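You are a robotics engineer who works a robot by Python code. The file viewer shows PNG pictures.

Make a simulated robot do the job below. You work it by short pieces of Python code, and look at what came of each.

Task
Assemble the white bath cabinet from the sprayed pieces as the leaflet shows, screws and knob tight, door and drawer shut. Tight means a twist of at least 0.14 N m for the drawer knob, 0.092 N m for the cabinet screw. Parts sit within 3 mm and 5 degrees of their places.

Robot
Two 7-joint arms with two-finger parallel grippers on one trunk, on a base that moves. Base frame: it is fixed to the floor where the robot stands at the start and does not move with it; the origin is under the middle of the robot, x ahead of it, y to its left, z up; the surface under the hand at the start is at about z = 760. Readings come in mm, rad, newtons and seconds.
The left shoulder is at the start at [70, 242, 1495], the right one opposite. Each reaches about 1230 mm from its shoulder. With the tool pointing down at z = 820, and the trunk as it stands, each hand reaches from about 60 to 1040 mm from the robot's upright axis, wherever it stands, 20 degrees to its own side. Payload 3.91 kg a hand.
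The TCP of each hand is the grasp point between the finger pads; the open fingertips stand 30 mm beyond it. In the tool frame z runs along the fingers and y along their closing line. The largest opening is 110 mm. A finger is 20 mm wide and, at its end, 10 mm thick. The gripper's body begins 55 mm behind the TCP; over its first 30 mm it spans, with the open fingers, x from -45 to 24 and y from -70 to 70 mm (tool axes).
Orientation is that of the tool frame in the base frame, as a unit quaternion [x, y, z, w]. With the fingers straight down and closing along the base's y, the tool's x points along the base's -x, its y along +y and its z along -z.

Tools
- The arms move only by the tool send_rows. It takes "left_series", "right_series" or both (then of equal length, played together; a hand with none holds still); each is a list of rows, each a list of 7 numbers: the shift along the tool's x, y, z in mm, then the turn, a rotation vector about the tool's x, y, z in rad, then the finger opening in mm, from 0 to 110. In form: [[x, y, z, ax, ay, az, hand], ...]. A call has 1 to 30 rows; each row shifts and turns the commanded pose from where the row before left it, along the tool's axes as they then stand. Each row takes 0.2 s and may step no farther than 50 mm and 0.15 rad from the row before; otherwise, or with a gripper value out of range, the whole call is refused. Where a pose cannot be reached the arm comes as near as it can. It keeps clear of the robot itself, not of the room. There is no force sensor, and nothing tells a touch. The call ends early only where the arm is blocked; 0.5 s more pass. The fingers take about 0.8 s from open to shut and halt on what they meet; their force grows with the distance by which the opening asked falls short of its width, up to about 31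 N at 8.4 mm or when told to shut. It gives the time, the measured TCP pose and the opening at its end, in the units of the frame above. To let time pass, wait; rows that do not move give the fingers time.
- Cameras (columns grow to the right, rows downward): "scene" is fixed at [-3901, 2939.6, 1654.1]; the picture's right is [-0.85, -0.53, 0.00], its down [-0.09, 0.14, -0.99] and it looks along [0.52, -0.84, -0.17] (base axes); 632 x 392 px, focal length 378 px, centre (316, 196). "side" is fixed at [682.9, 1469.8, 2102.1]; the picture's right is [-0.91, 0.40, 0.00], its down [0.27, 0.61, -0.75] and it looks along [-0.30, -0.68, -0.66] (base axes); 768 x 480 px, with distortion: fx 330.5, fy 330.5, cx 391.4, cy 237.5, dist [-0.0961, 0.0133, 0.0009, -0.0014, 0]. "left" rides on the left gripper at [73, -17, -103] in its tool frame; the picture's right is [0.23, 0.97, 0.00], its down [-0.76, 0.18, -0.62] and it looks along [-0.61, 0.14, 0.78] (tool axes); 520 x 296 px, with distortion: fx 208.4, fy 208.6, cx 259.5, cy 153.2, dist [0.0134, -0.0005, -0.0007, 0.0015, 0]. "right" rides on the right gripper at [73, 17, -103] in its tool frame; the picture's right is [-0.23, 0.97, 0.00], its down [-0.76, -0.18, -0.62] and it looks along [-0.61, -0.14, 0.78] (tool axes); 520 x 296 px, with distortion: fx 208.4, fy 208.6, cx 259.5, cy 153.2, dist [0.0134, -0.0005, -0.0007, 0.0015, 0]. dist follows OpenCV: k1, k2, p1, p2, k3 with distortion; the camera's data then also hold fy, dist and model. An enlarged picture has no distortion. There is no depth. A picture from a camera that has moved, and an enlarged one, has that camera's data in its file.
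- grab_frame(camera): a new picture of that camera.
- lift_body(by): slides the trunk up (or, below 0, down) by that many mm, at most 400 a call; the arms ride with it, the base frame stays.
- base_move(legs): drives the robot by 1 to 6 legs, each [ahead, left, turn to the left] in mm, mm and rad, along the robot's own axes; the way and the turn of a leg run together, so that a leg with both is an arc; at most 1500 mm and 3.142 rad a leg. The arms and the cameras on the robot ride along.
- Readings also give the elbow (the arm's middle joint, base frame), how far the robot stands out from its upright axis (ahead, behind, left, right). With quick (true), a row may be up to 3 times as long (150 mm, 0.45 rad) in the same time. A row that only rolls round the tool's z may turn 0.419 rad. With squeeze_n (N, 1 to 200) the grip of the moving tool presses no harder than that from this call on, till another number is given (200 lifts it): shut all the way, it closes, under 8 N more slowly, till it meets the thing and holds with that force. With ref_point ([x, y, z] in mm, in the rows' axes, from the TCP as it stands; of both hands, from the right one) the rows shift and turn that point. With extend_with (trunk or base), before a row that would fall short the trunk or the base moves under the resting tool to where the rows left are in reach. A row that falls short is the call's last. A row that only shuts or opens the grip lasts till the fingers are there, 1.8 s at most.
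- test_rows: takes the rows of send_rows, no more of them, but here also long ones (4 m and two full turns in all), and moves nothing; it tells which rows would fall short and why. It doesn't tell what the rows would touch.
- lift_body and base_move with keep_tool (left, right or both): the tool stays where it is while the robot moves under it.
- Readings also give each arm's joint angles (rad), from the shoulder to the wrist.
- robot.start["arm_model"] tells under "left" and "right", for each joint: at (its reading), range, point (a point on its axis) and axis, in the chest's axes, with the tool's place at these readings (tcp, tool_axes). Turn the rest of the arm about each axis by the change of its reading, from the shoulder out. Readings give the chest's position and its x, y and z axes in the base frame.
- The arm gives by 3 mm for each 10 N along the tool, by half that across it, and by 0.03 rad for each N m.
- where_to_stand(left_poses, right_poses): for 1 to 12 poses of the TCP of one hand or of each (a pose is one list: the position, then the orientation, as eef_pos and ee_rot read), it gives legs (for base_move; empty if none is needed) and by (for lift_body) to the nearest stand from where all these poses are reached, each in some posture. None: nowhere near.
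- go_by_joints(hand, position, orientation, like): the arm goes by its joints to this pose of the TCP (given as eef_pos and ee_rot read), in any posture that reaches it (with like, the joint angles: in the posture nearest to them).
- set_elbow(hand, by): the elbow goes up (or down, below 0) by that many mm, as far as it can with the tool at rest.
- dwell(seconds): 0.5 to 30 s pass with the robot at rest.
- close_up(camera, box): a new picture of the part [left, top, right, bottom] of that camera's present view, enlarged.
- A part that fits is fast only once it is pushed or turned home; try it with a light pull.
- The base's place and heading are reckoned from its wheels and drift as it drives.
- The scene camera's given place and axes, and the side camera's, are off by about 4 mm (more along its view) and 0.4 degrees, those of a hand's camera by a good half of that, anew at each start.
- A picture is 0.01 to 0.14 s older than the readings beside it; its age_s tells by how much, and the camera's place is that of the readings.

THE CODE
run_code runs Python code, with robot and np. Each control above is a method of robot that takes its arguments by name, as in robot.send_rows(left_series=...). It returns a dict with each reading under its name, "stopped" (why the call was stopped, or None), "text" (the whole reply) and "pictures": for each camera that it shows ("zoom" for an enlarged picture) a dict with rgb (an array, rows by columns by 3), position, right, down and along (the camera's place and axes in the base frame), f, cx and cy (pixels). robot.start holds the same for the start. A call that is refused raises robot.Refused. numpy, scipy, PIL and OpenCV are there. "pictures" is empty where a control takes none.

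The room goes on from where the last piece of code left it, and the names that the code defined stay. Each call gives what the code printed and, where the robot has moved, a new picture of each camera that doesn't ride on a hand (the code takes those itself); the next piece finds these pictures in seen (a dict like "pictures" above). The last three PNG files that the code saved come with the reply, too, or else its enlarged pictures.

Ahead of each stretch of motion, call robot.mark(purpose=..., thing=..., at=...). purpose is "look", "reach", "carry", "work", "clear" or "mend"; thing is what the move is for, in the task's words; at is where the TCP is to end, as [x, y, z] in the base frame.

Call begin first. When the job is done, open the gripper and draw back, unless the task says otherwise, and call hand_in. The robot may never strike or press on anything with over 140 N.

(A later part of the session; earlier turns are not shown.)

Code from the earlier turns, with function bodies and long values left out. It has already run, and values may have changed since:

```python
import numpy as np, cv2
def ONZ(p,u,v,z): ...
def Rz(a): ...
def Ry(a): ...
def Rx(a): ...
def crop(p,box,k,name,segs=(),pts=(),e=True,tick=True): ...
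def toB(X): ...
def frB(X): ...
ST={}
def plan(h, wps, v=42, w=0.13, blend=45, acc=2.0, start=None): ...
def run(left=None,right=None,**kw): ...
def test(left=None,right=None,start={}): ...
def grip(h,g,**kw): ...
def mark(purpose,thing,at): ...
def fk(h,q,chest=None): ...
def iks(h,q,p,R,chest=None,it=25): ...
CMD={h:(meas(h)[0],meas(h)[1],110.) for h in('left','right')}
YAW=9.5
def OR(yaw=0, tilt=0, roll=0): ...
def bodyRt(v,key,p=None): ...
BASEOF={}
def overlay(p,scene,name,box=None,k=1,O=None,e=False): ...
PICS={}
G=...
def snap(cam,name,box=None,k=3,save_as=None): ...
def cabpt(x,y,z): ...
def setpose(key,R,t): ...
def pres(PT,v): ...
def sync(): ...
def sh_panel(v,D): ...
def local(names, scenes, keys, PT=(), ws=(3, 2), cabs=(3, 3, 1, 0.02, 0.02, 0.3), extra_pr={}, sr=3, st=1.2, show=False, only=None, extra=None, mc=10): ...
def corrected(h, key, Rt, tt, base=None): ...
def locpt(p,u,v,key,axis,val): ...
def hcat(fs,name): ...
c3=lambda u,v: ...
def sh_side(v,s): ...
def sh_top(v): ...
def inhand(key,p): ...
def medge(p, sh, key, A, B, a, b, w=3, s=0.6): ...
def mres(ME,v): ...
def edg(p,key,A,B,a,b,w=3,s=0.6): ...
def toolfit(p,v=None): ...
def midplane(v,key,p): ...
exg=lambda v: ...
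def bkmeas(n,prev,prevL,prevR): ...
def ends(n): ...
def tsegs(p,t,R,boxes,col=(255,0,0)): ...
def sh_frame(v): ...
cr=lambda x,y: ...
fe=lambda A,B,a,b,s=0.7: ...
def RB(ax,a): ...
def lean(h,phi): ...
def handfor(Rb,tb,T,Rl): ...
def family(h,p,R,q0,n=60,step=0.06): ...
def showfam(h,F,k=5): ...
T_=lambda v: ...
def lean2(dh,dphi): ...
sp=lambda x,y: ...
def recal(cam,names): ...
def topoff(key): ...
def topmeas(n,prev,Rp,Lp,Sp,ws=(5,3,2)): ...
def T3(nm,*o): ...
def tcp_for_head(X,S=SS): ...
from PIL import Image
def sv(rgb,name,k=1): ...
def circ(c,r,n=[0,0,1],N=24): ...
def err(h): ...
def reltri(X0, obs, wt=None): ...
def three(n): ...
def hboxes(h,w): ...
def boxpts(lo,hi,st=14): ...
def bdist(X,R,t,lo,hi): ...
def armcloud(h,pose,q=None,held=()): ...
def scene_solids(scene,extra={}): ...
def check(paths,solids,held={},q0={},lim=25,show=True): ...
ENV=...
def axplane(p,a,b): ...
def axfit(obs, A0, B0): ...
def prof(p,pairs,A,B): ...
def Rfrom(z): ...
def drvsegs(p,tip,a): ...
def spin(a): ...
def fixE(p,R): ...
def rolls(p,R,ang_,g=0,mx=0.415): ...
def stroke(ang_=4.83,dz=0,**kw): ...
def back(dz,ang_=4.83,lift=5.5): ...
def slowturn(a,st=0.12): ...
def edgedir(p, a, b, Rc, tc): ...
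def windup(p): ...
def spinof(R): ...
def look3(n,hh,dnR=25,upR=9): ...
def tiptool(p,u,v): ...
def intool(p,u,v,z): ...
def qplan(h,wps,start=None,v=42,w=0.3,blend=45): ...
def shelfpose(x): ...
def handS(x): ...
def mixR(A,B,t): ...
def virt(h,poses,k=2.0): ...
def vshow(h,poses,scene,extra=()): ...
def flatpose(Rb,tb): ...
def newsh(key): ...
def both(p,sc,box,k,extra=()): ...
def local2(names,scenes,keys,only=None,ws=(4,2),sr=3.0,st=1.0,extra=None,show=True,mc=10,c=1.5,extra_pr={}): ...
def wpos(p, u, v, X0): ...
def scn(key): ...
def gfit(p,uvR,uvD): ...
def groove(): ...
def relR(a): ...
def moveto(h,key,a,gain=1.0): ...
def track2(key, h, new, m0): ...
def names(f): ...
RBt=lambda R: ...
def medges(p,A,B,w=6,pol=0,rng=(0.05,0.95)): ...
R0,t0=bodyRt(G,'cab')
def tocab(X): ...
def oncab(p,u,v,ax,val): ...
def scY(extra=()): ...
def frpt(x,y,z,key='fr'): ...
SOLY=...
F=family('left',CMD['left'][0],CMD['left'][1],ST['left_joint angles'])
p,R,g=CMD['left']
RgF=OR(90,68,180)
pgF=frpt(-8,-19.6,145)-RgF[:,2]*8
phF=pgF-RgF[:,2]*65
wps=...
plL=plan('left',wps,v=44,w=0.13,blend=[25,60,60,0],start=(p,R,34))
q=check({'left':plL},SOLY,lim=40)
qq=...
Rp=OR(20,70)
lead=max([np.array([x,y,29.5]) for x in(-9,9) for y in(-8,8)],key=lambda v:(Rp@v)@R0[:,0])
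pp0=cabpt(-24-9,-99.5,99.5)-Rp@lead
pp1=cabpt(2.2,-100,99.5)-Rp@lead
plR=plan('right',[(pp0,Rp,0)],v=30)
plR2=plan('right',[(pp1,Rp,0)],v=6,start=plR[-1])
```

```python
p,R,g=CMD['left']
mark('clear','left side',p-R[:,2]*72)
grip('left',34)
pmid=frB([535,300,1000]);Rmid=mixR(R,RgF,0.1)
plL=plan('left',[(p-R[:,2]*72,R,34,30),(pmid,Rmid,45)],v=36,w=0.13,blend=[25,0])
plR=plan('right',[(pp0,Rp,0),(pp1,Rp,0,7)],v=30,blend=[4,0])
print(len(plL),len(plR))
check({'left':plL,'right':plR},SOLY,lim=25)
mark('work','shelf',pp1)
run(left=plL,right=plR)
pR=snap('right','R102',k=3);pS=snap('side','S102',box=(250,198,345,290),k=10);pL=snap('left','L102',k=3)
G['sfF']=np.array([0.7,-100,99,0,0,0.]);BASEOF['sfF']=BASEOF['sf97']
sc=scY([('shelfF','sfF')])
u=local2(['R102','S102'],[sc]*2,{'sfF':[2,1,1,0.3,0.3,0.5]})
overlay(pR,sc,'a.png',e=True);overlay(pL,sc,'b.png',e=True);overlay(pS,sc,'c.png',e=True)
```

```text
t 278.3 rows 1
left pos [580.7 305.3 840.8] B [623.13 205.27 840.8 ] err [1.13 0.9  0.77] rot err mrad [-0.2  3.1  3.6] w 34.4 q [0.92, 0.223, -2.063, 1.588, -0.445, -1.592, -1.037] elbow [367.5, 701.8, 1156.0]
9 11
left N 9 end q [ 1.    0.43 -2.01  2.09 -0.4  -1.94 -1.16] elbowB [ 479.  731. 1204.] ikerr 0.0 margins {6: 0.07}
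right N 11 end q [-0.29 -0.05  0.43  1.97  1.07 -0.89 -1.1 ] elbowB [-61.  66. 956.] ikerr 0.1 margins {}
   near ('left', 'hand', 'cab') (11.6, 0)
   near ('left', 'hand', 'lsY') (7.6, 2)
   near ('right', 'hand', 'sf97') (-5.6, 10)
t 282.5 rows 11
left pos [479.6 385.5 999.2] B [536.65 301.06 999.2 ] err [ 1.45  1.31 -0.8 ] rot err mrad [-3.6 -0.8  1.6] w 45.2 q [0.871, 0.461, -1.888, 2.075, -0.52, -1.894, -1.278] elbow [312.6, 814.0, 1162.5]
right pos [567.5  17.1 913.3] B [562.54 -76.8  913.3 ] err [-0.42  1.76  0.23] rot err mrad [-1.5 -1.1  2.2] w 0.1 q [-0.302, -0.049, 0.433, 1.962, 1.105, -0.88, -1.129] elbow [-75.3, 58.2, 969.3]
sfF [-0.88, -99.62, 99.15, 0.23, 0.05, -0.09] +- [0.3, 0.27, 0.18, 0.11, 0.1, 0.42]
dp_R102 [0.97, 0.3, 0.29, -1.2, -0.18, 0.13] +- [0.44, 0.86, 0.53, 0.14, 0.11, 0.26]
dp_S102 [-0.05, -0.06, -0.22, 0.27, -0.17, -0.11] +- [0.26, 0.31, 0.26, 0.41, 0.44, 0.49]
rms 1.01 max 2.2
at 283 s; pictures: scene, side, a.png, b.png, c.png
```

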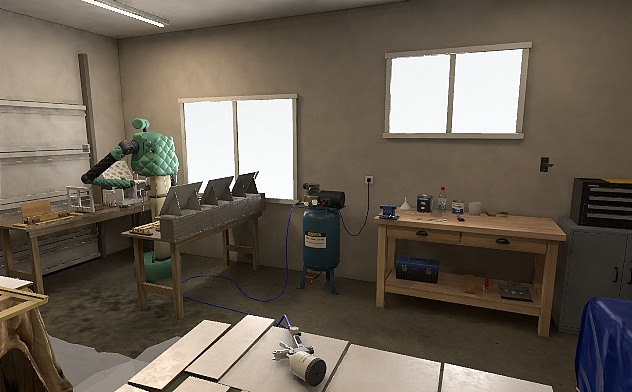

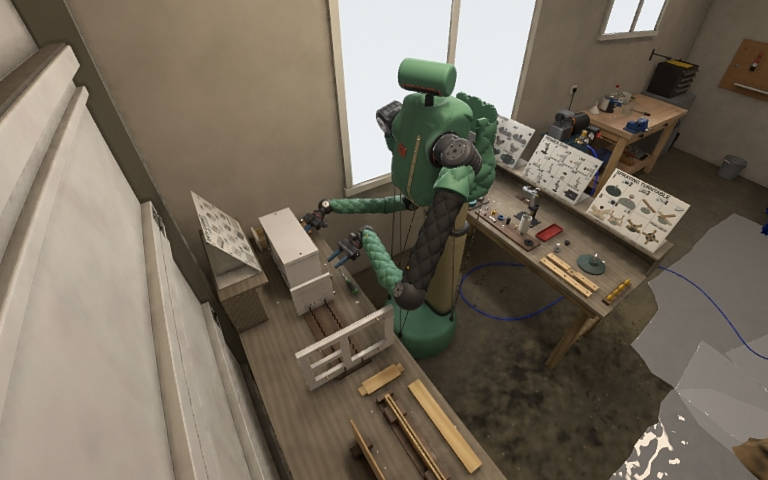

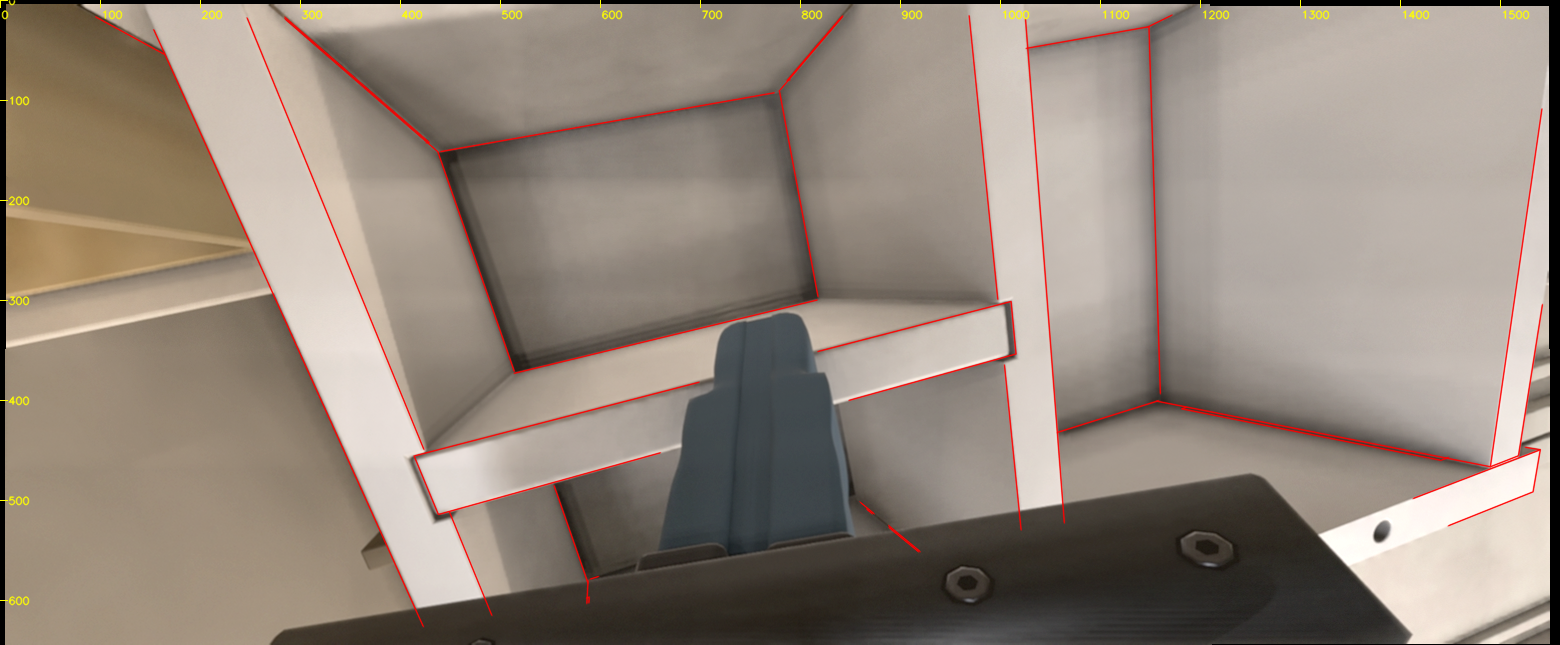

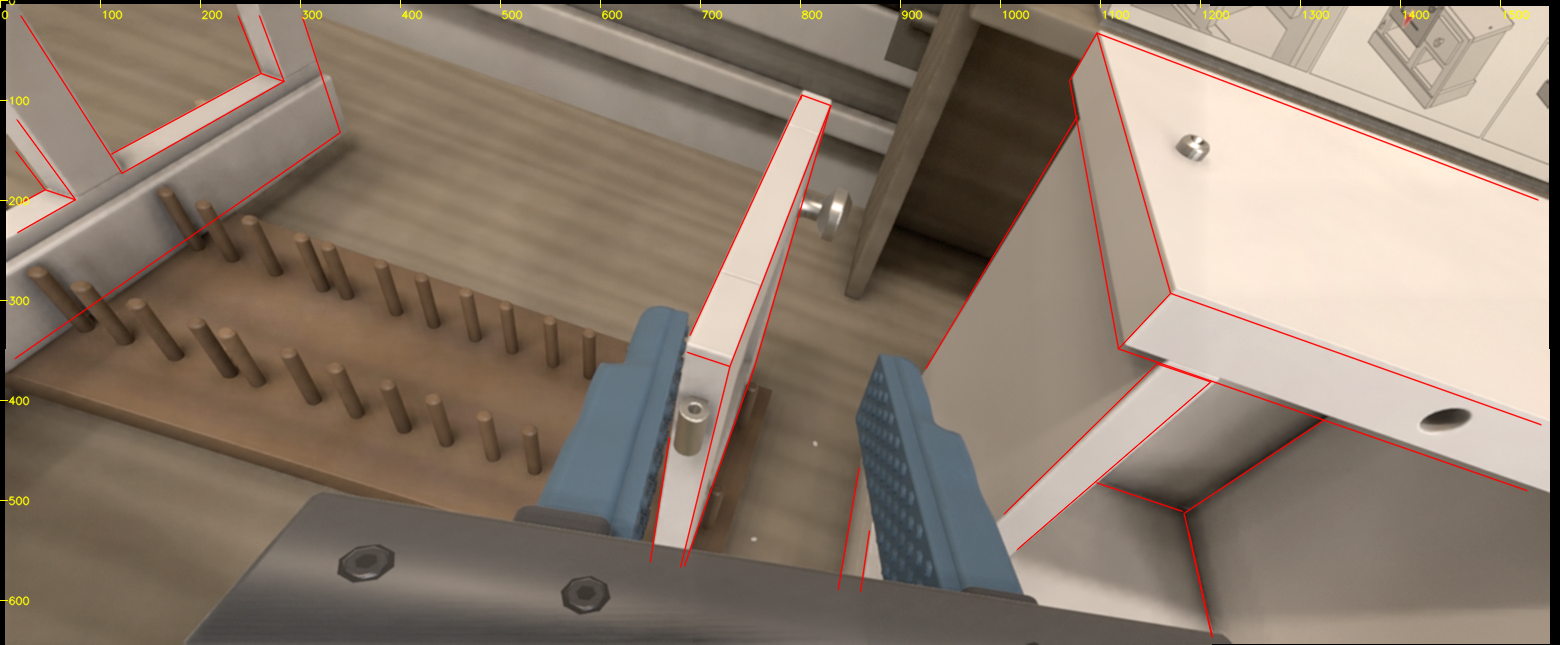

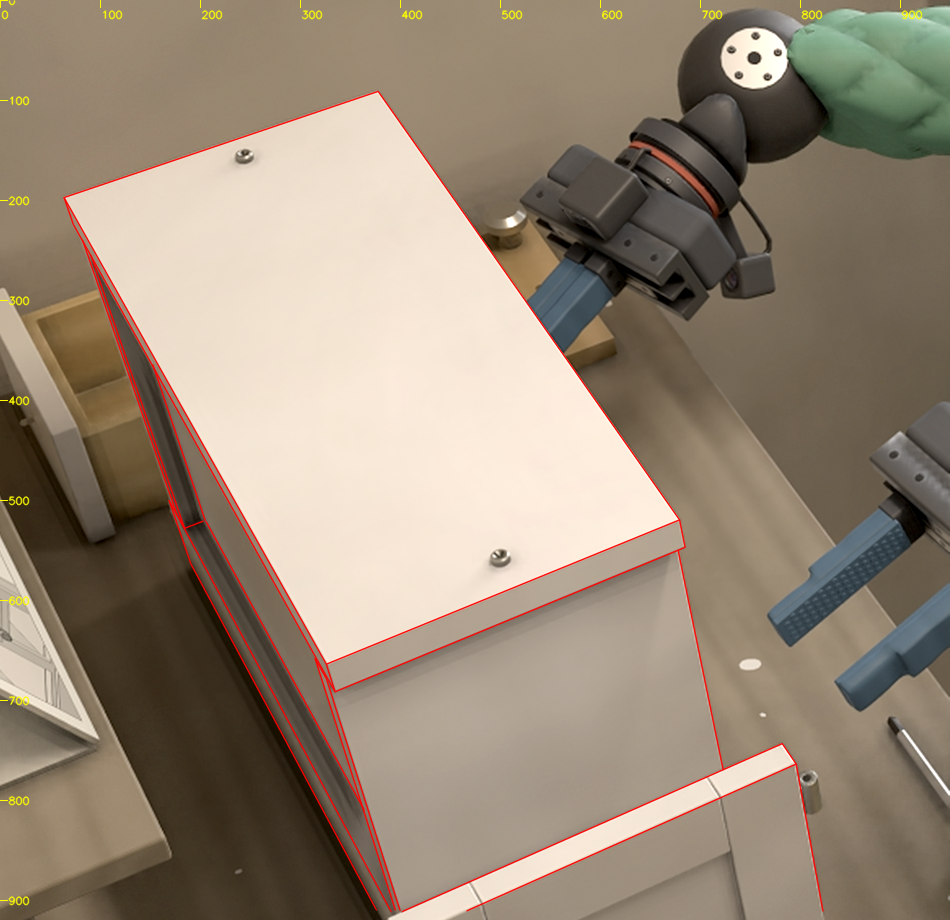

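```python
pa=snap('right','R102a',box=(120,135,170,185),k=12);pb=snap('right','R102b',box=(312,85,362,135),k=12)
Image.fromarray(np.hstack([crop(pa,[0,0,600,600],1,None),crop(pb,[0,0,600,600],1,None)])).save('a.png')
pd=snap('left','L102d',box=(205,20,305,190),k=7)
ps=snap('left','L102s',box=(375,30,425,70),k=14)
a=crop(pd,[0,0,700,1190],1,None);b=crop(ps,[0,0,700,560],1,None)
pl_=snap('left','L102l',box=(420,0,520,60),k=7);c=crop(pl_,[0,0,700,630],1,None)
Image.fromarray(np.hstack([a,np.vstack([b,c])])).save('b.png')
```

```text
at 283 s; pictures: a.png, b.png
```

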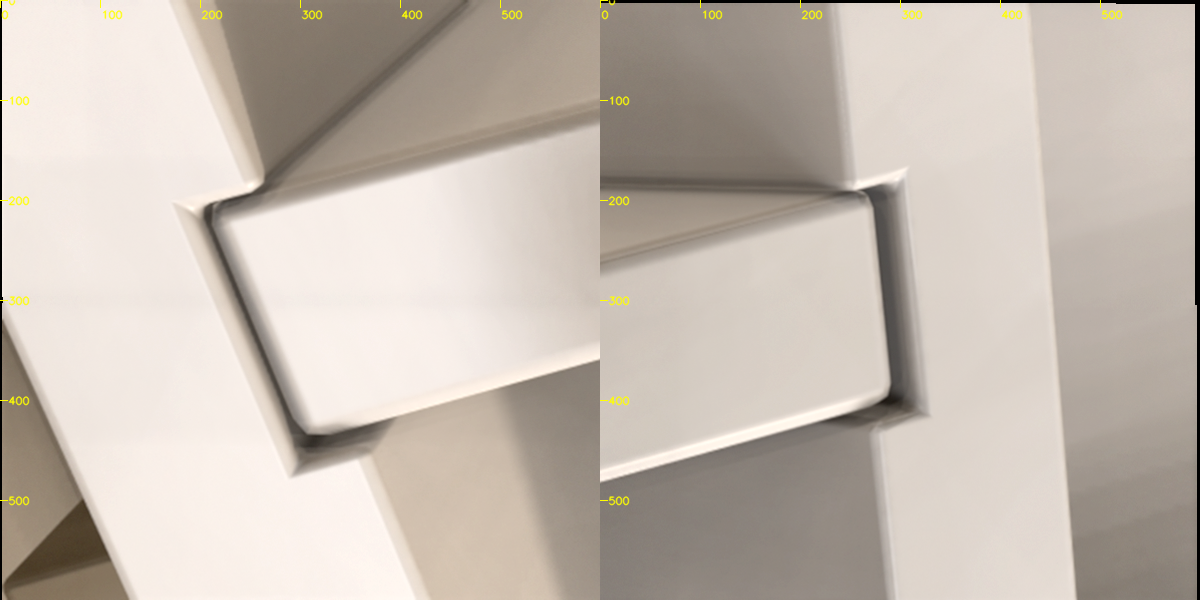

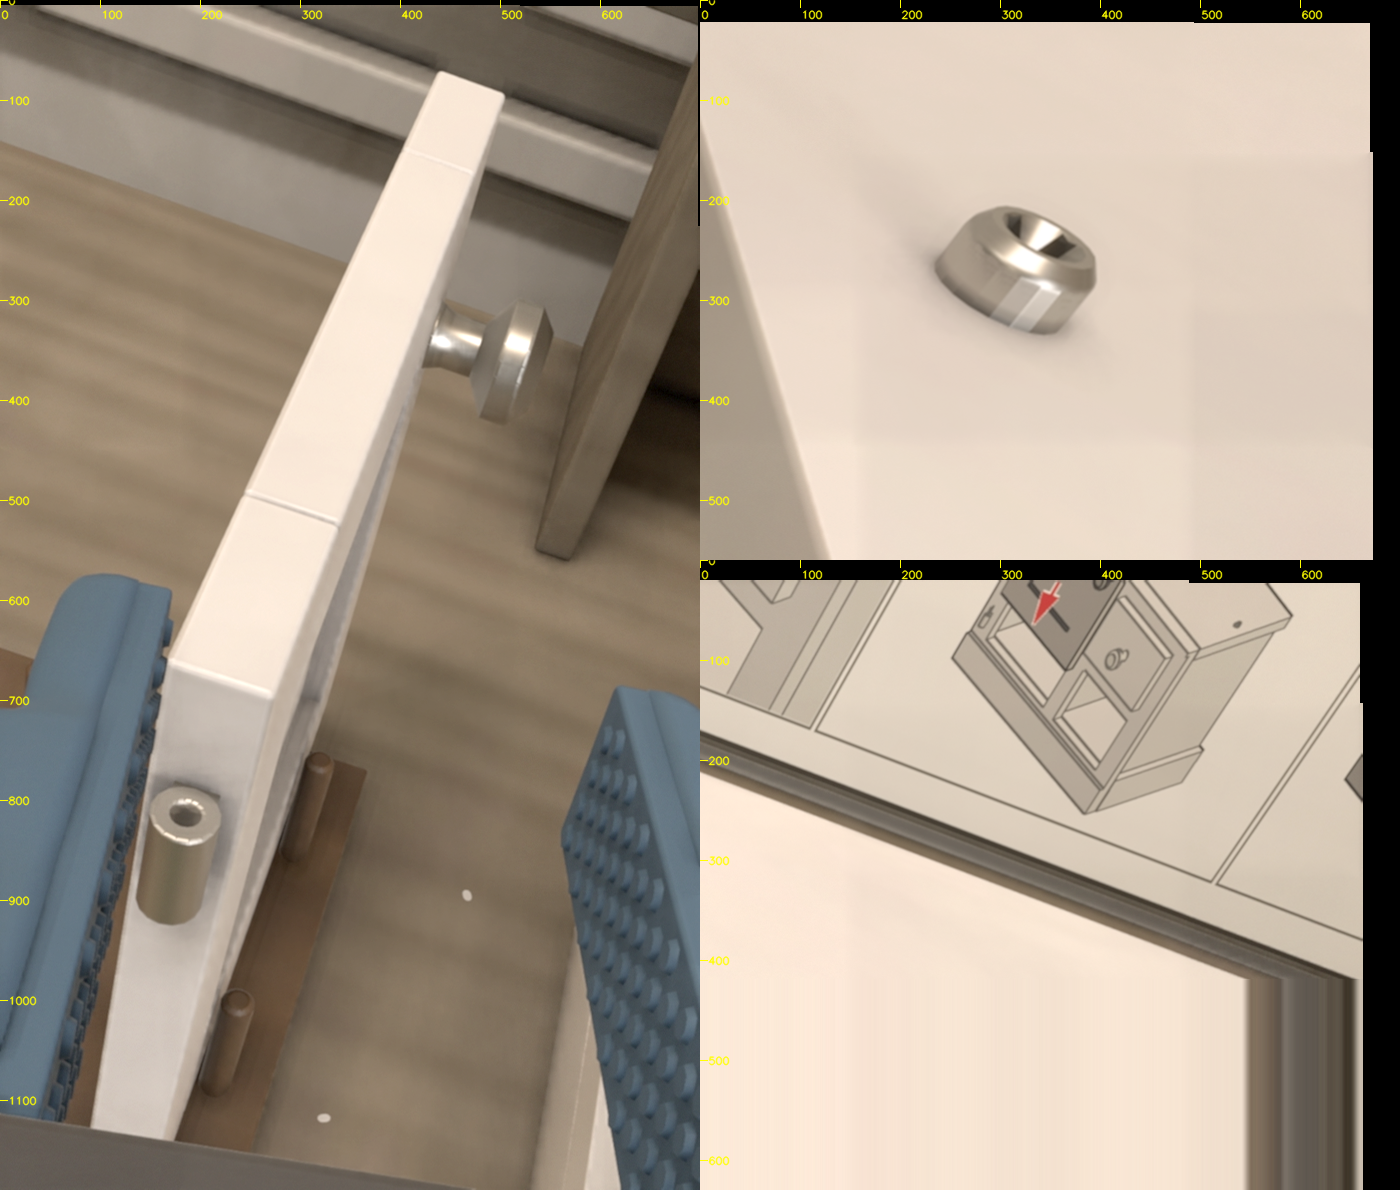

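```python
SOLY=scene_solids(scY([('shelfF','sfF')]),{**ENV,'driver':([462,150,760],[494,366,790]),'rack':([600,300,760],[760,730,818]),'knob':([470,-360,760],[520,-230,800]),'drawer':([632,-375,760],[800,-225,845])})
plL=plan('left',[(frB([600,490,1035]),mixR(CMD['left'][1],RgF,0.33),55),(phF,RgF,55)],v=44,w=0.13,blend=[60,0])
p,R,g=CMD['right']
Ro=OR(0,-12);po=cabpt(40,-85,218+45)
plR=plan('right',[(p+R0[:,0]*3,R,0)],v=2)
plR+=[plR[-1]]
plR+=plan('right',[(p-frB([32,0,-4]),R,0,25),(frB([535,-75,1075]),mixR(R,Ro,0.55),0),(po,Ro,0)],v=42,w=0.13,blend=[15,50,0],start=plR[-1])
print(len(plL),len(plR))
check({'left':plL,'right':plR},SOLY,lim=30)
test(left=plL,right=plR)
G['frV']=np.array([-14,0,0,0,0,0.]);BASEOF['frV']='cab'
scv=[s for s in scY([('shelfF','sfF')]) if s[0]!='frame']+[('frame','frV')]
RcF=Rz(-90)@RgF;pe=cabpt(-8-14,-19.6,145)-RcF[:,2]*8
E=[]
for y in(-120,120):
    for z in(-8.5,209): E+=[(cabpt(-14,y+d,z),cabpt(-2,y+d,z)) for d in(-4,4)]
a=vshow('right',{'left':(pe,RcF,29),'right':plR[-1]},scv,extra=E)
b=vshow('left',{'left':(pe,RcF,29),'right':plR[-1]},scv,extra=E)
Image.fromarray(np.vstack([a,b])).save('a.png')
```

```text
14 20
left N 14 end q [ 0.27  0.18 -0.35  1.63 -0.99 -2.   -1.68] elbowB [237. 619. 982.] ikerr 0.1 margins {6: 0.0}
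right N 20 end q [ 0.49  0.83 -0.58  1.91  1.1  -1.97  0.7 ] elbowB [ 263. -333. 1163.] ikerr 0.1 margins {6: 0.03}
   near ('right', 'hand', 'sfF') (-5.6, 4)
   near ('left', 'hand', 'do') (27.6, 1)
   near ('right', 'hand', 'tpY') (12.3, 19)
   near ('left', 'hand', 'fr') (29.9, 19)
   near ('right', 'arm', 'wall') (1.0, 18)
test 20 every row is in reach
at 283 s; pictures: scene, side, a.png
```

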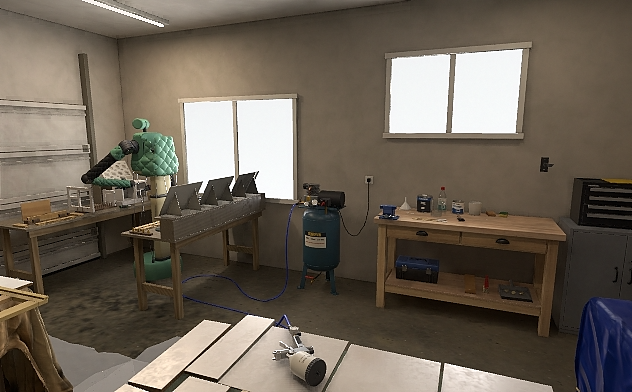

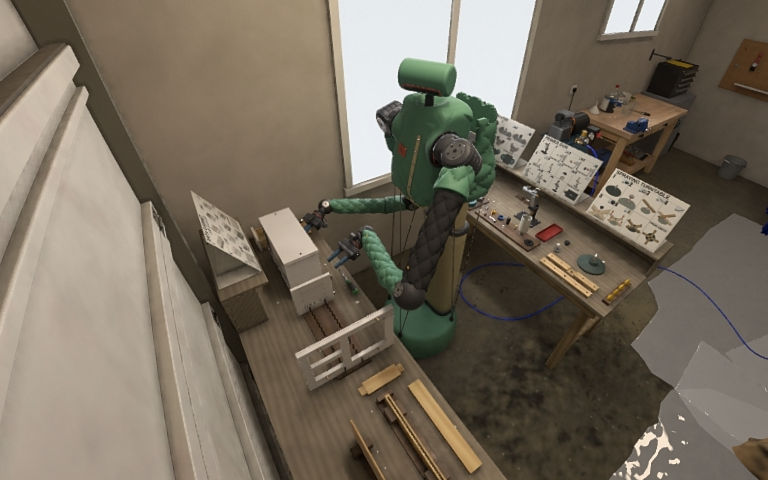

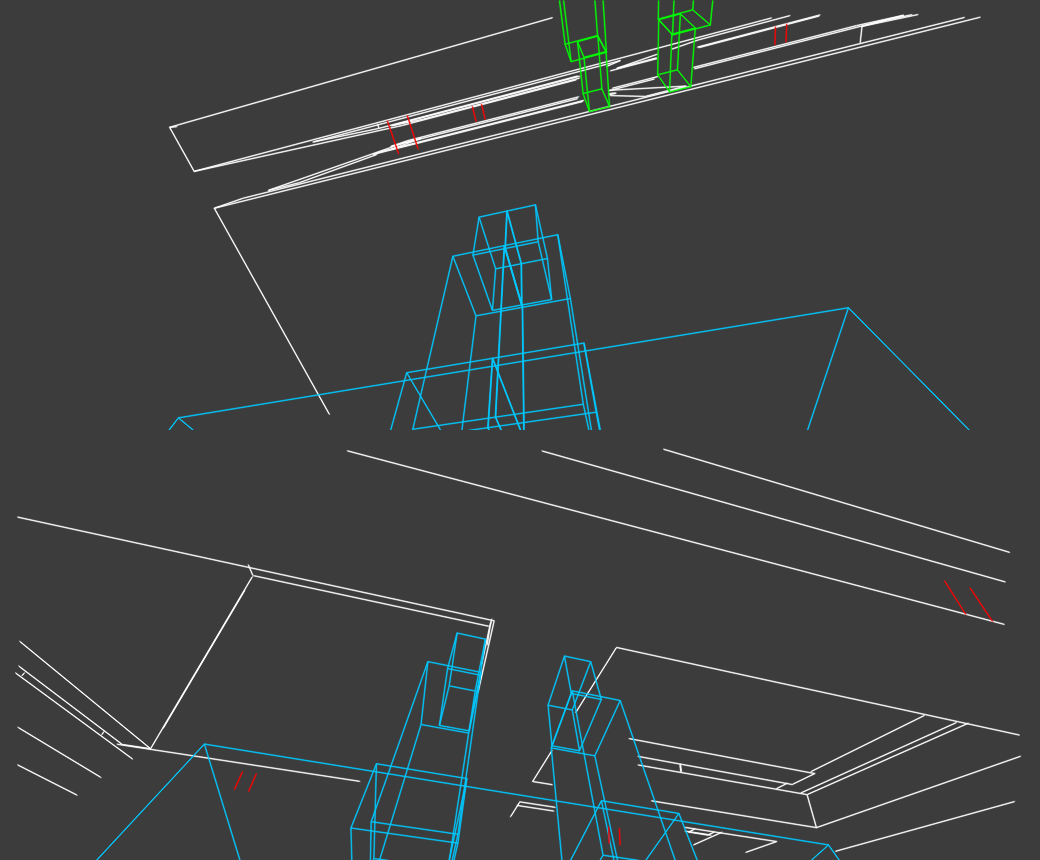

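```python
print((Rz(-YAW)@OR(0,30)).round(2));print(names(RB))
def RBy(a): return Rz(YAW)@Ry(a)@Rz(-YAW)
def RBx(a): return Rz(YAW)@Rx(a)@Rz(-YAW)
p,R,g=CMD['right']
IM=[]
for tilt,sd,xx in ((30,0,35),(40,0,45),(40,-15,45),(50,-15,55)):
    Ro=RBy(-tilt)@RBx(sd)@OR(-90,0);po=cabpt(xx,-140,218+45)
    plR=plan('right',[(p-frB([32,0,-4]),R,0,25),(frB([535,-95,1070]),mixR(R,Ro,0.55),0),(po,Ro,0)],v=42,w=0.13,blend=[15,50,0])
    print('--',tilt,sd,(Rz(-YAW)@Ro)[:,2].round(2));q=check({'right':plR},SOLY,lim=60)
    IM.append(vshow('right',{'left':(pe,RcF,29),'right':plR[-1]},scv,extra=E))
Image.fromarray(np.vstack([np.hstack(IM[:2]),np.hstack(IM[2:])])).resize((1664,688)).save('a.png')
```

```text
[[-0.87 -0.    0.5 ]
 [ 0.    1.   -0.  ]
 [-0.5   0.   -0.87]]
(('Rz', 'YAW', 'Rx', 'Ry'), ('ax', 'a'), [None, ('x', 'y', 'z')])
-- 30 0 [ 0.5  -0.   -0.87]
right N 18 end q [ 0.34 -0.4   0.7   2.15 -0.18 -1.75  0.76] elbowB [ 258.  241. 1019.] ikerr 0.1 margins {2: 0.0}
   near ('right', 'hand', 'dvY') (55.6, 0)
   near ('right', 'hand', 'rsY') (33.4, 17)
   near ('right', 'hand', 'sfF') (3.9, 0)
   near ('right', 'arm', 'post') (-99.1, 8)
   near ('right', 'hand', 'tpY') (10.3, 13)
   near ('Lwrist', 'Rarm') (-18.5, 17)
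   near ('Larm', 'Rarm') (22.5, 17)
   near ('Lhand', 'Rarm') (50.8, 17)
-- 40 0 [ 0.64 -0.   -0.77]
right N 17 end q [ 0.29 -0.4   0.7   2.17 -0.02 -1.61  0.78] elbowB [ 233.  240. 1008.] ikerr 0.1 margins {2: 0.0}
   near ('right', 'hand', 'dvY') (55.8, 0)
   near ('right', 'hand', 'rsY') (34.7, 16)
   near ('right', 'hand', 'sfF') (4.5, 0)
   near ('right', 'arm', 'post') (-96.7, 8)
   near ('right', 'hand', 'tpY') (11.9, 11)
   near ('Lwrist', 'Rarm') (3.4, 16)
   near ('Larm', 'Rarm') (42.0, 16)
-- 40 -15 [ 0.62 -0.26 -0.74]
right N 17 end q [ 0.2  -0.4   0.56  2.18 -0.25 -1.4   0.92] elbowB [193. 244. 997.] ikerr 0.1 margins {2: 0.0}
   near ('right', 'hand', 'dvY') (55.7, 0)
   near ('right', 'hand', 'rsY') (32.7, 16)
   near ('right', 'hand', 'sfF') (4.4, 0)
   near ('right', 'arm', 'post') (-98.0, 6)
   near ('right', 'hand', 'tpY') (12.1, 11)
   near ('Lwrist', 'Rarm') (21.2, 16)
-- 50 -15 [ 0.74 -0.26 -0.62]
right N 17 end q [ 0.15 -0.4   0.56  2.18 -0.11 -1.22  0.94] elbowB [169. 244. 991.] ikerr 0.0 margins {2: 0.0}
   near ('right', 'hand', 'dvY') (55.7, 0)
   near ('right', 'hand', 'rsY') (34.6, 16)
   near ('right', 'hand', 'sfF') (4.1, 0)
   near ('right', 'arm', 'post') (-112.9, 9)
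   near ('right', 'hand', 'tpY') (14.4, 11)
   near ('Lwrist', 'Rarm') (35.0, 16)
at 283 s; pictures: a.png
```

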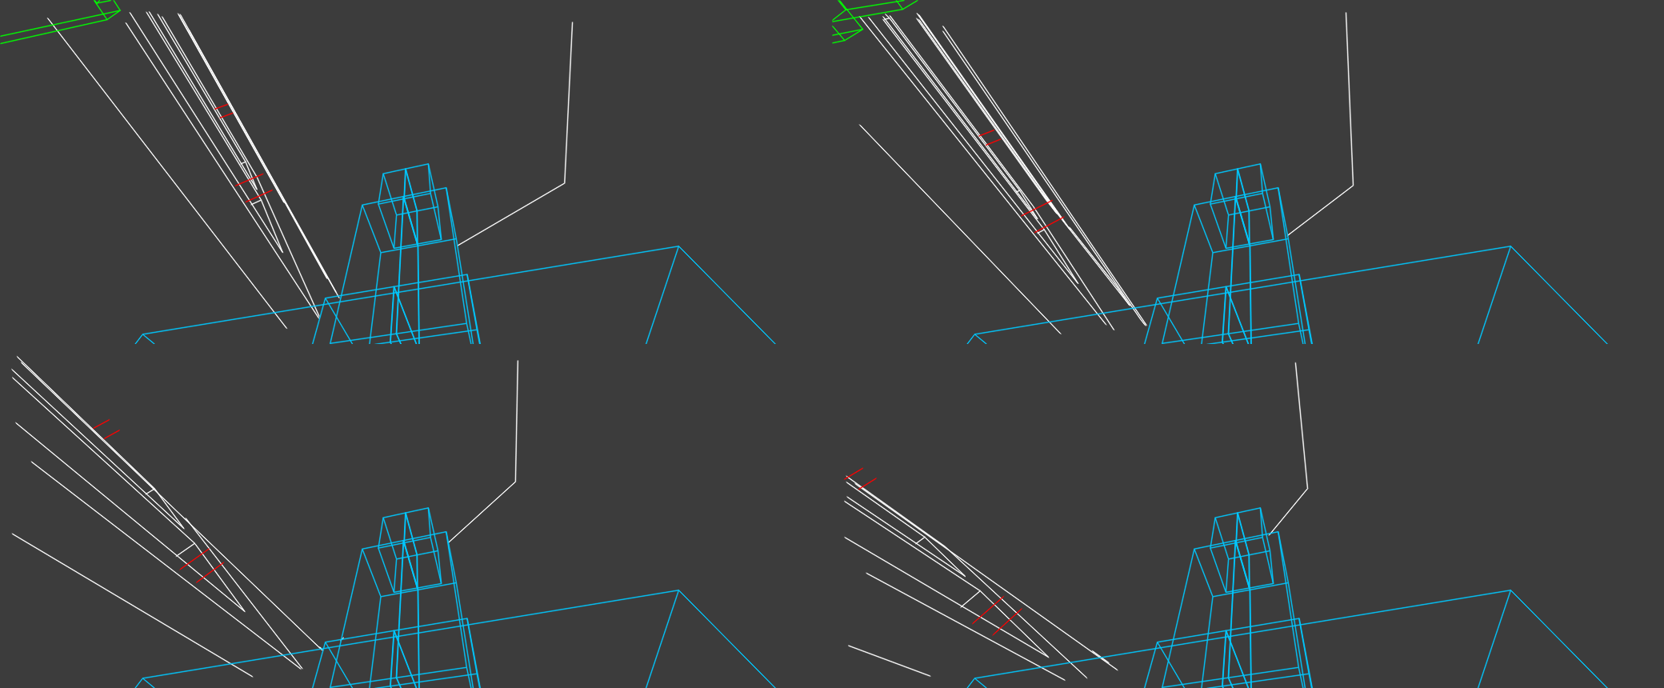

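```python
IM=[]
for tilt,sd,xx,yy in ((30,0,35,-110),(40,0,45,-110),(40,10,45,-120),(45,15,50,-130)):
    Ro=RBy(-tilt)@RBx(sd)@OR(90,0);po=cabpt(xx,yy,218+45)
    plR=plan('right',[(p-frB([32,0,-4]),R,0,25),(frB([535,-85,1070]),mixR(R,Ro,0.55),0),(po,Ro,0)],v=42,w=0.13,blend=[15,50,0])
    print('--',tilt,sd,(Rz(-YAW)@Ro)[:,2].round(2));q=check({'right':plR},SOLY,lim=60)
    IM.append(vshow('right',{'left':(pe,RcF,29),'right':plR[-1]},scv,extra=E))
Image.fromarray(np.vstack([np.hstack(IM[:2]),np.hstack(IM[2:])])).resize((1664,688)).save('a.png')
F=family('right',frB([782,-290,850]),OR(90,0),q['right']);showfam('right',F)
```

```text
-- 30 0 [ 0.5  -0.   -0.87]
right N 15 end q [ 0.02  0.56 -0.04  2.17  0.46 -1.58 -1.24] elbowB [ 104. -232. 1026.] ikerr 0.0 margins {}
   near ('right', 'hand', 'dvY') (55.6, 0)
   near ('right', 'hand', 'rsY') (54.1, 0)
   near ('right', 'hand', 'sfF') (3.5, 0)
   near ('right', 'hand', 'tpY') (10.0, 11)
-- 40 0 [ 0.64 -0.   -0.77]
right N 14 end q [-0.04  0.48  0.01  2.19  0.36 -1.41 -1.31] elbowB [  78. -197. 1004.] ikerr 0.0 margins {}
   near ('right', 'hand', 'dvY') (55.8, 0)
   near ('right', 'hand', 'rsY') (55.1, 0)
   near ('right', 'hand', 'sfF') (4.5, 0)
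   near ('right', 'hand', 'tpY') (10.4, 9)
-- 40 10 [ 0.63  0.17 -0.75]
right N 14 end q [-0.06  0.52  0.08  2.15  0.61 -1.33 -1.39] elbowB [  68. -218. 1016.] ikerr 0.1 margins {}
   near ('right', 'hand', 'dvY') (55.6, 0)
   near ('right', 'hand', 'rsY') (54.3, 13)
   near ('right', 'hand', 'sfF') (3.8, 0)
   near ('right', 'hand', 'tpY') (10.5, 9)
-- 45 15 [ 0.68  0.26 -0.68]
right N 14 end q [-0.09  0.51  0.13  2.13  0.72 -1.22 -1.5 ] elbowB [  54. -216. 1014.] ikerr 0.1 margins {}
   near ('right', 'hand', 'dvY') (55.6, 0)
   near ('right', 'hand', 'rsY') (48.7, 13)
   near ('right', 'hand', 'sfF') (3.5, 0)
   near ('right', 'hand', 'tpY') (11.7, 9)
[ 1.5   0.76 -2.53  1.14  2.09 -0.66 -1.42] [ 462. -306. 1424.]
[ 1.42  0.82 -2.34  1.14  1.91 -0.74 -1.36] [ 437. -327. 1401.]
[ 1.32  0.87 -2.13  1.14  1.75 -0.83 -1.33] [ 413. -343. 1374.]
[ 1.2   0.91 -1.91  1.14  1.62 -0.91 -1.32] [ 390. -354. 1345.]
[ 1.08  0.92 -1.68  1.14  1.49 -1.   -1.32] [ 369. -359. 1314.]
[ 0.95  0.92 -1.45  1.14  1.38 -1.08 -1.33] [ 349. -358. 1282.]
[ 0.83  0.91 -1.22  1.14  1.26 -1.16 -1.35] [ 332. -353. 1249.]
[ 0.71  0.87 -0.99  1.14  1.14 -1.24 -1.39] [ 316. -341. 1215.]
[ 0.6   0.81 -0.77  1.14  1.01 -1.33 -1.44] [ 302. -323. 1179.]
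[ 0.52  0.74 -0.55  1.14  0.87 -1.41 -1.5 ] [ 292. -297. 1142.]
[ 0.46  0.64 -0.35  1.14  0.72 -1.49 -1.58] [ 287. -263. 1108.]
[ 0.43  0.54 -0.16  1.14  0.55 -1.56 -1.67] [ 287. -222. 1077.]
[ 0.42  0.43  0.03  1.14  0.38 -1.61 -1.77] [ 295. -176. 1054.]
[ 0.44  0.32  0.2   1.14  0.19 -1.65 -1.89] [ 309. -127. 1039.]
[ 0.47  0.22  0.38  1.14  0.01 -1.66 -2.01] [ 328.  -79. 1034.]
[ 0.52  0.12  0.55  1.14 -0.17 -1.65 -2.12] [ 353.  -33. 1038.]
[ 0.59  0.03  0.72  1.14 -0.36 -1.62 -2.24] [ 381.    9. 1052.]
[ 0.66 -0.04  0.9   1.14 -0.53 -1.57 -2.34] [ 412.   45. 1075.]
[ 0.76 -0.1   1.09  1.14 -0.7  -1.5  -2.44] [ 444.   73. 1105.]
[ 0.86 -0.14  1.28  1.14 -0.87 -1.41 -2.52] [ 475.   93. 1142.]
[ 0.97 -0.16  1.48  1.14 -1.03 -1.32 -2.59] [ 506.  102. 1183.]
[ 1.08 -0.16  1.68  1.14 -1.19 -1.21 -2.65] [ 533.  101. 1228.]
[ 1.18 -0.14  1.87  1.14 -1.34 -1.1  -2.69] [ 556.   91. 1273.]
at 283 s; pictures: a.png
```

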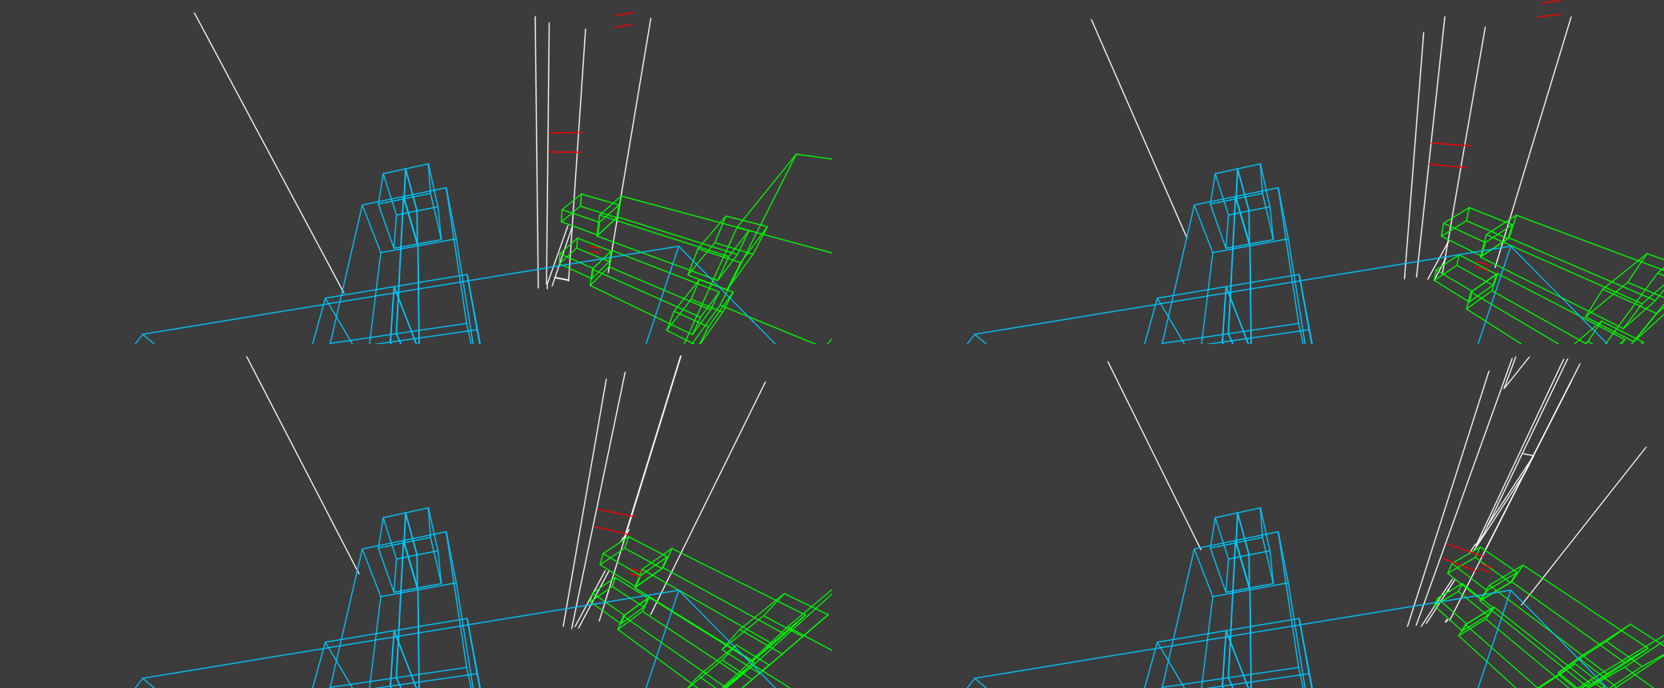

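```python
Ro=RBy(-30)@RBx(-8)@OR(90,0);po=cabpt(57,-118,218+48)
p,R,g=CMD['right']
plR=plan('right',[(p+R0[:,0]*3,R,0)],v=2)
plR+=[plR[-1]]
plR+=plan('right',[(p-frB([32,0,-4]),R,0,25),(frB([535,-85,1078]),mixR(R,Ro,0.55),0),(po,Ro,0)],v=42,w=0.13,blend=[15,50,0],start=plR[-1])
plL=plan('left',[(frB([600,490,1035]),mixR(CMD['left'][1],RgF,0.33),55),(phF,RgF,55)],v=36,w=0.105,blend=[60,0])
print(len(plL),len(plR))
check({'left':plL,'right':plR},SOLY,lim=35)
mark('reach','face frame',phF)
run(left=plL,right=plR)
pL=snap('left','L103',k=3);pR=snap('right','R103',k=3)
sc=scY([('shelfF','sfF')])
overlay(pL,sc,'a.png',e=True);overlay(pR,sc,'b.png',e=True)
```

```text
17 20
left N 17 end q [ 0.27  0.17 -0.35  1.63 -1.   -2.   -1.68] elbowB [236. 618. 981.] ikerr 0.1 margins {6: 0.0}
right N 20 end q [ 0.08  0.55 -0.1   2.14  0.31 -1.64 -1.22] elbowB [ 132. -227. 1026.] ikerr 0.1 margins {}
   near ('right', 'hand', 'sfF') (-5.6, 4)
   near ('left', 'hand', 'do') (28.2, 1)
   near ('right', 'hand', 'tpY') (14.9, 15)
   near ('left', 'hand', 'fr') (29.9, 19)
t 287.0 rows 20
left pos [587.7 732.2 998.3] B [700.49 625.16 998.3 ] err [ 1.54 -0.07 -1.41] rot err mrad [ 1.2  2.  -4. ] w 55.1 q [0.234, 0.119, -0.293, 1.648, -1.072, -1.948, -1.71] elbow [120.5, 623.6, 980.8]
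right pos [ 656.1   15.7 1078.7] B [ 649.69  -92.8  1078.7 ] err [0.4  0.63 0.76] rot err mrad [ 2.2 -1.5  1.6] w 0.1 q [0.049, 0.541, -0.075, 2.157, 0.305, -1.62, -1.236] elbow [157.1, -195.2, 1034.0]
at 287 s; pictures: scene, side, a.png, b.png
```

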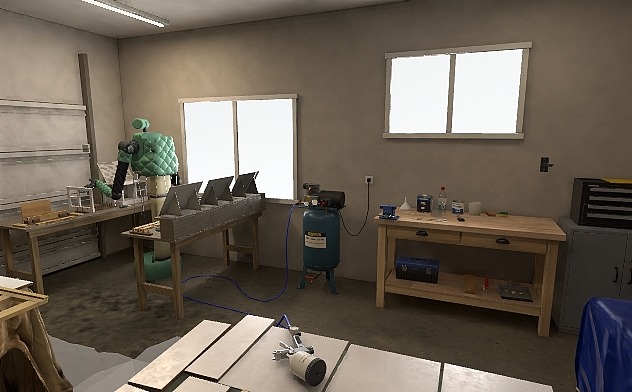

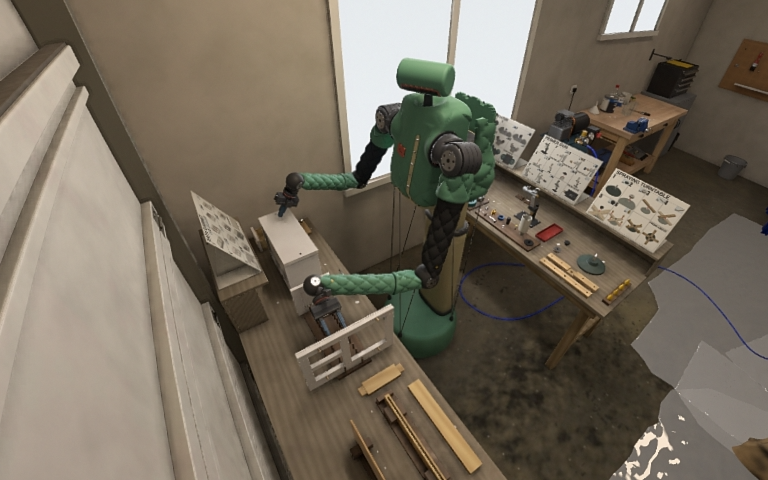

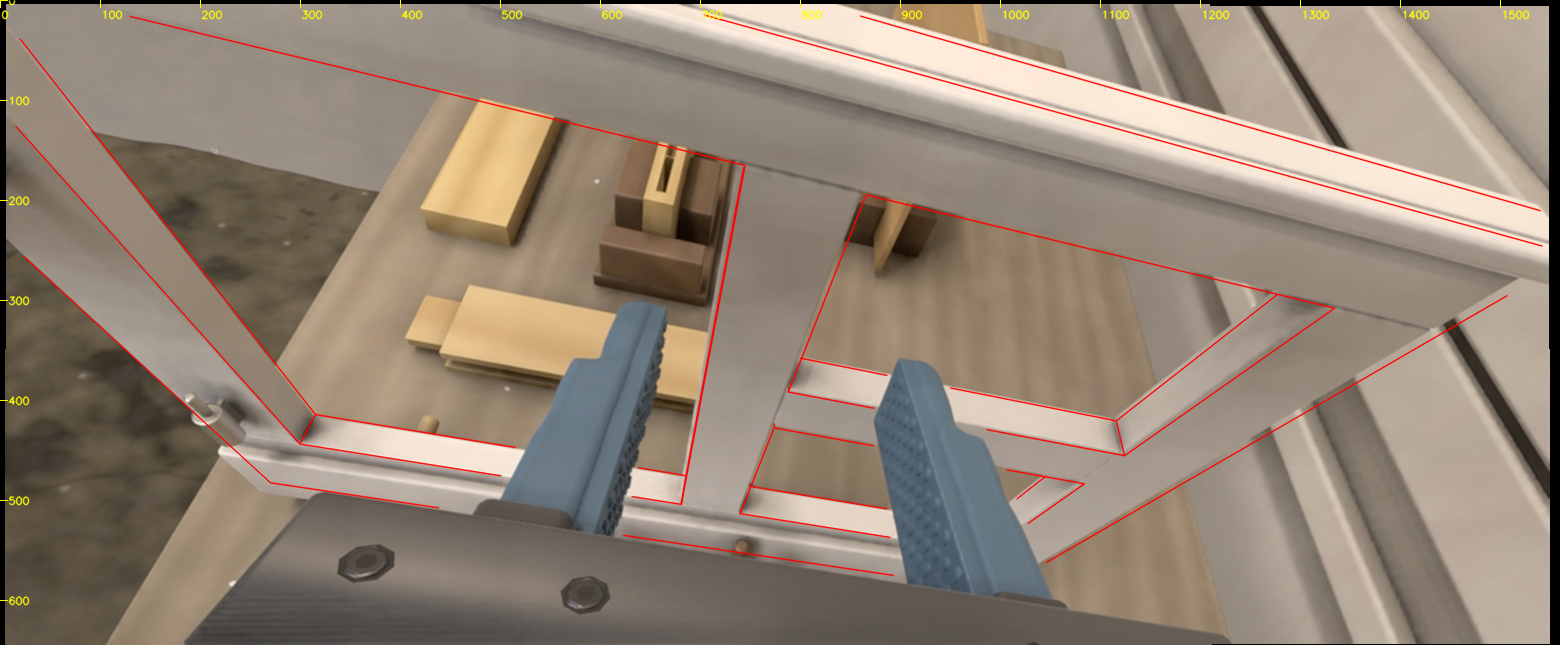

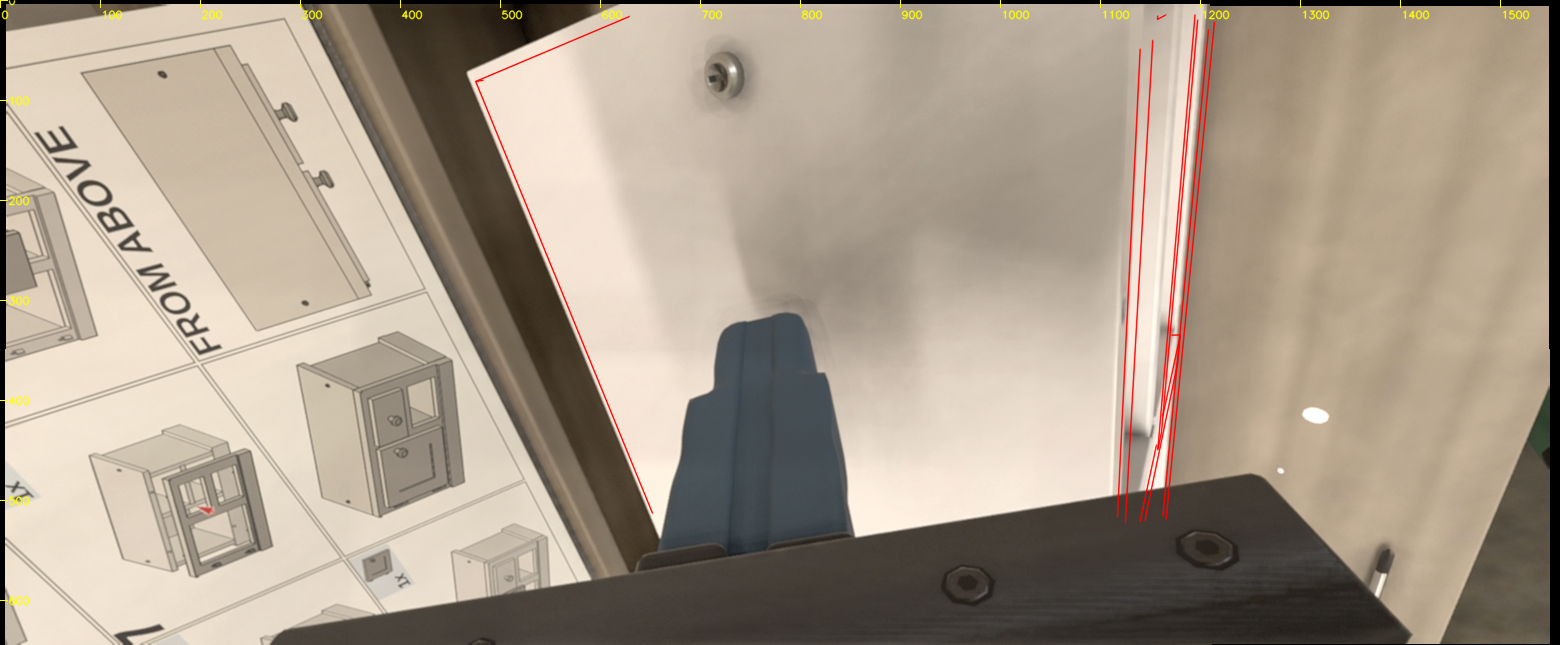

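```python
pS=snap('side','S103',box=(250,198,345,290),k=10)
overlay(pS,sc,'a.png',e=True)
cab0=np.array(G['cab']).copy();print(cab0)
for n in ['S101','S102','S103']:
    p=PICS[n];out=[]
    Rt,tt=bodyRt(G,'tpY')
    for A,B in [([0,-200,17.9],[0,200,17.9]),([169.7,-200,17.9],[169.7,200,17.9]),([0,-200,17.9],[169.7,-200,17.9])]:
        A=tt+Rt@np.array(A);B=tt+Rt@np.array(B)
        dp=p.pop('dp',None)
        rng=(0.45,0.8) if np.linalg.norm(A-B)>300 else (0.35,0.95)
        a,b,r=medges(p,A,B,5,rng=rng);z=(tt+Rt@[0,0,17.9])[2]
        out.append(np.round((tocab(ONZ(p,*a,z))+tocab(ONZ(p,*b,z)))/2,2))
        if dp is not None: p['dp']=dp
    print(n,out)
pl_=snap('right','R103l',box=(15,0,175,200),k=6);crop(pl_,[0,0,960,1200],1,'b.png')
```

```text
[591.67  24.43 811.96   0.01  -0.01   0.28]
S101 [array([  0.22,  49.97, 218.24]), array([169.82,  49.86, 218.21]), array([ 110.9 , -200.01,  218.28])]
S102 [array([  0.21,  49.97, 218.24]), array([169.81,  49.86, 218.21]), array([ 110.88, -200.12,  218.28])]
S103 [array([  1.17,  50.33, 218.24]), array([170.77,  50.09, 218.21]), array([ 110.86, -200.26,  218.28])]
at 287 s; pictures: a.png, b.png
```

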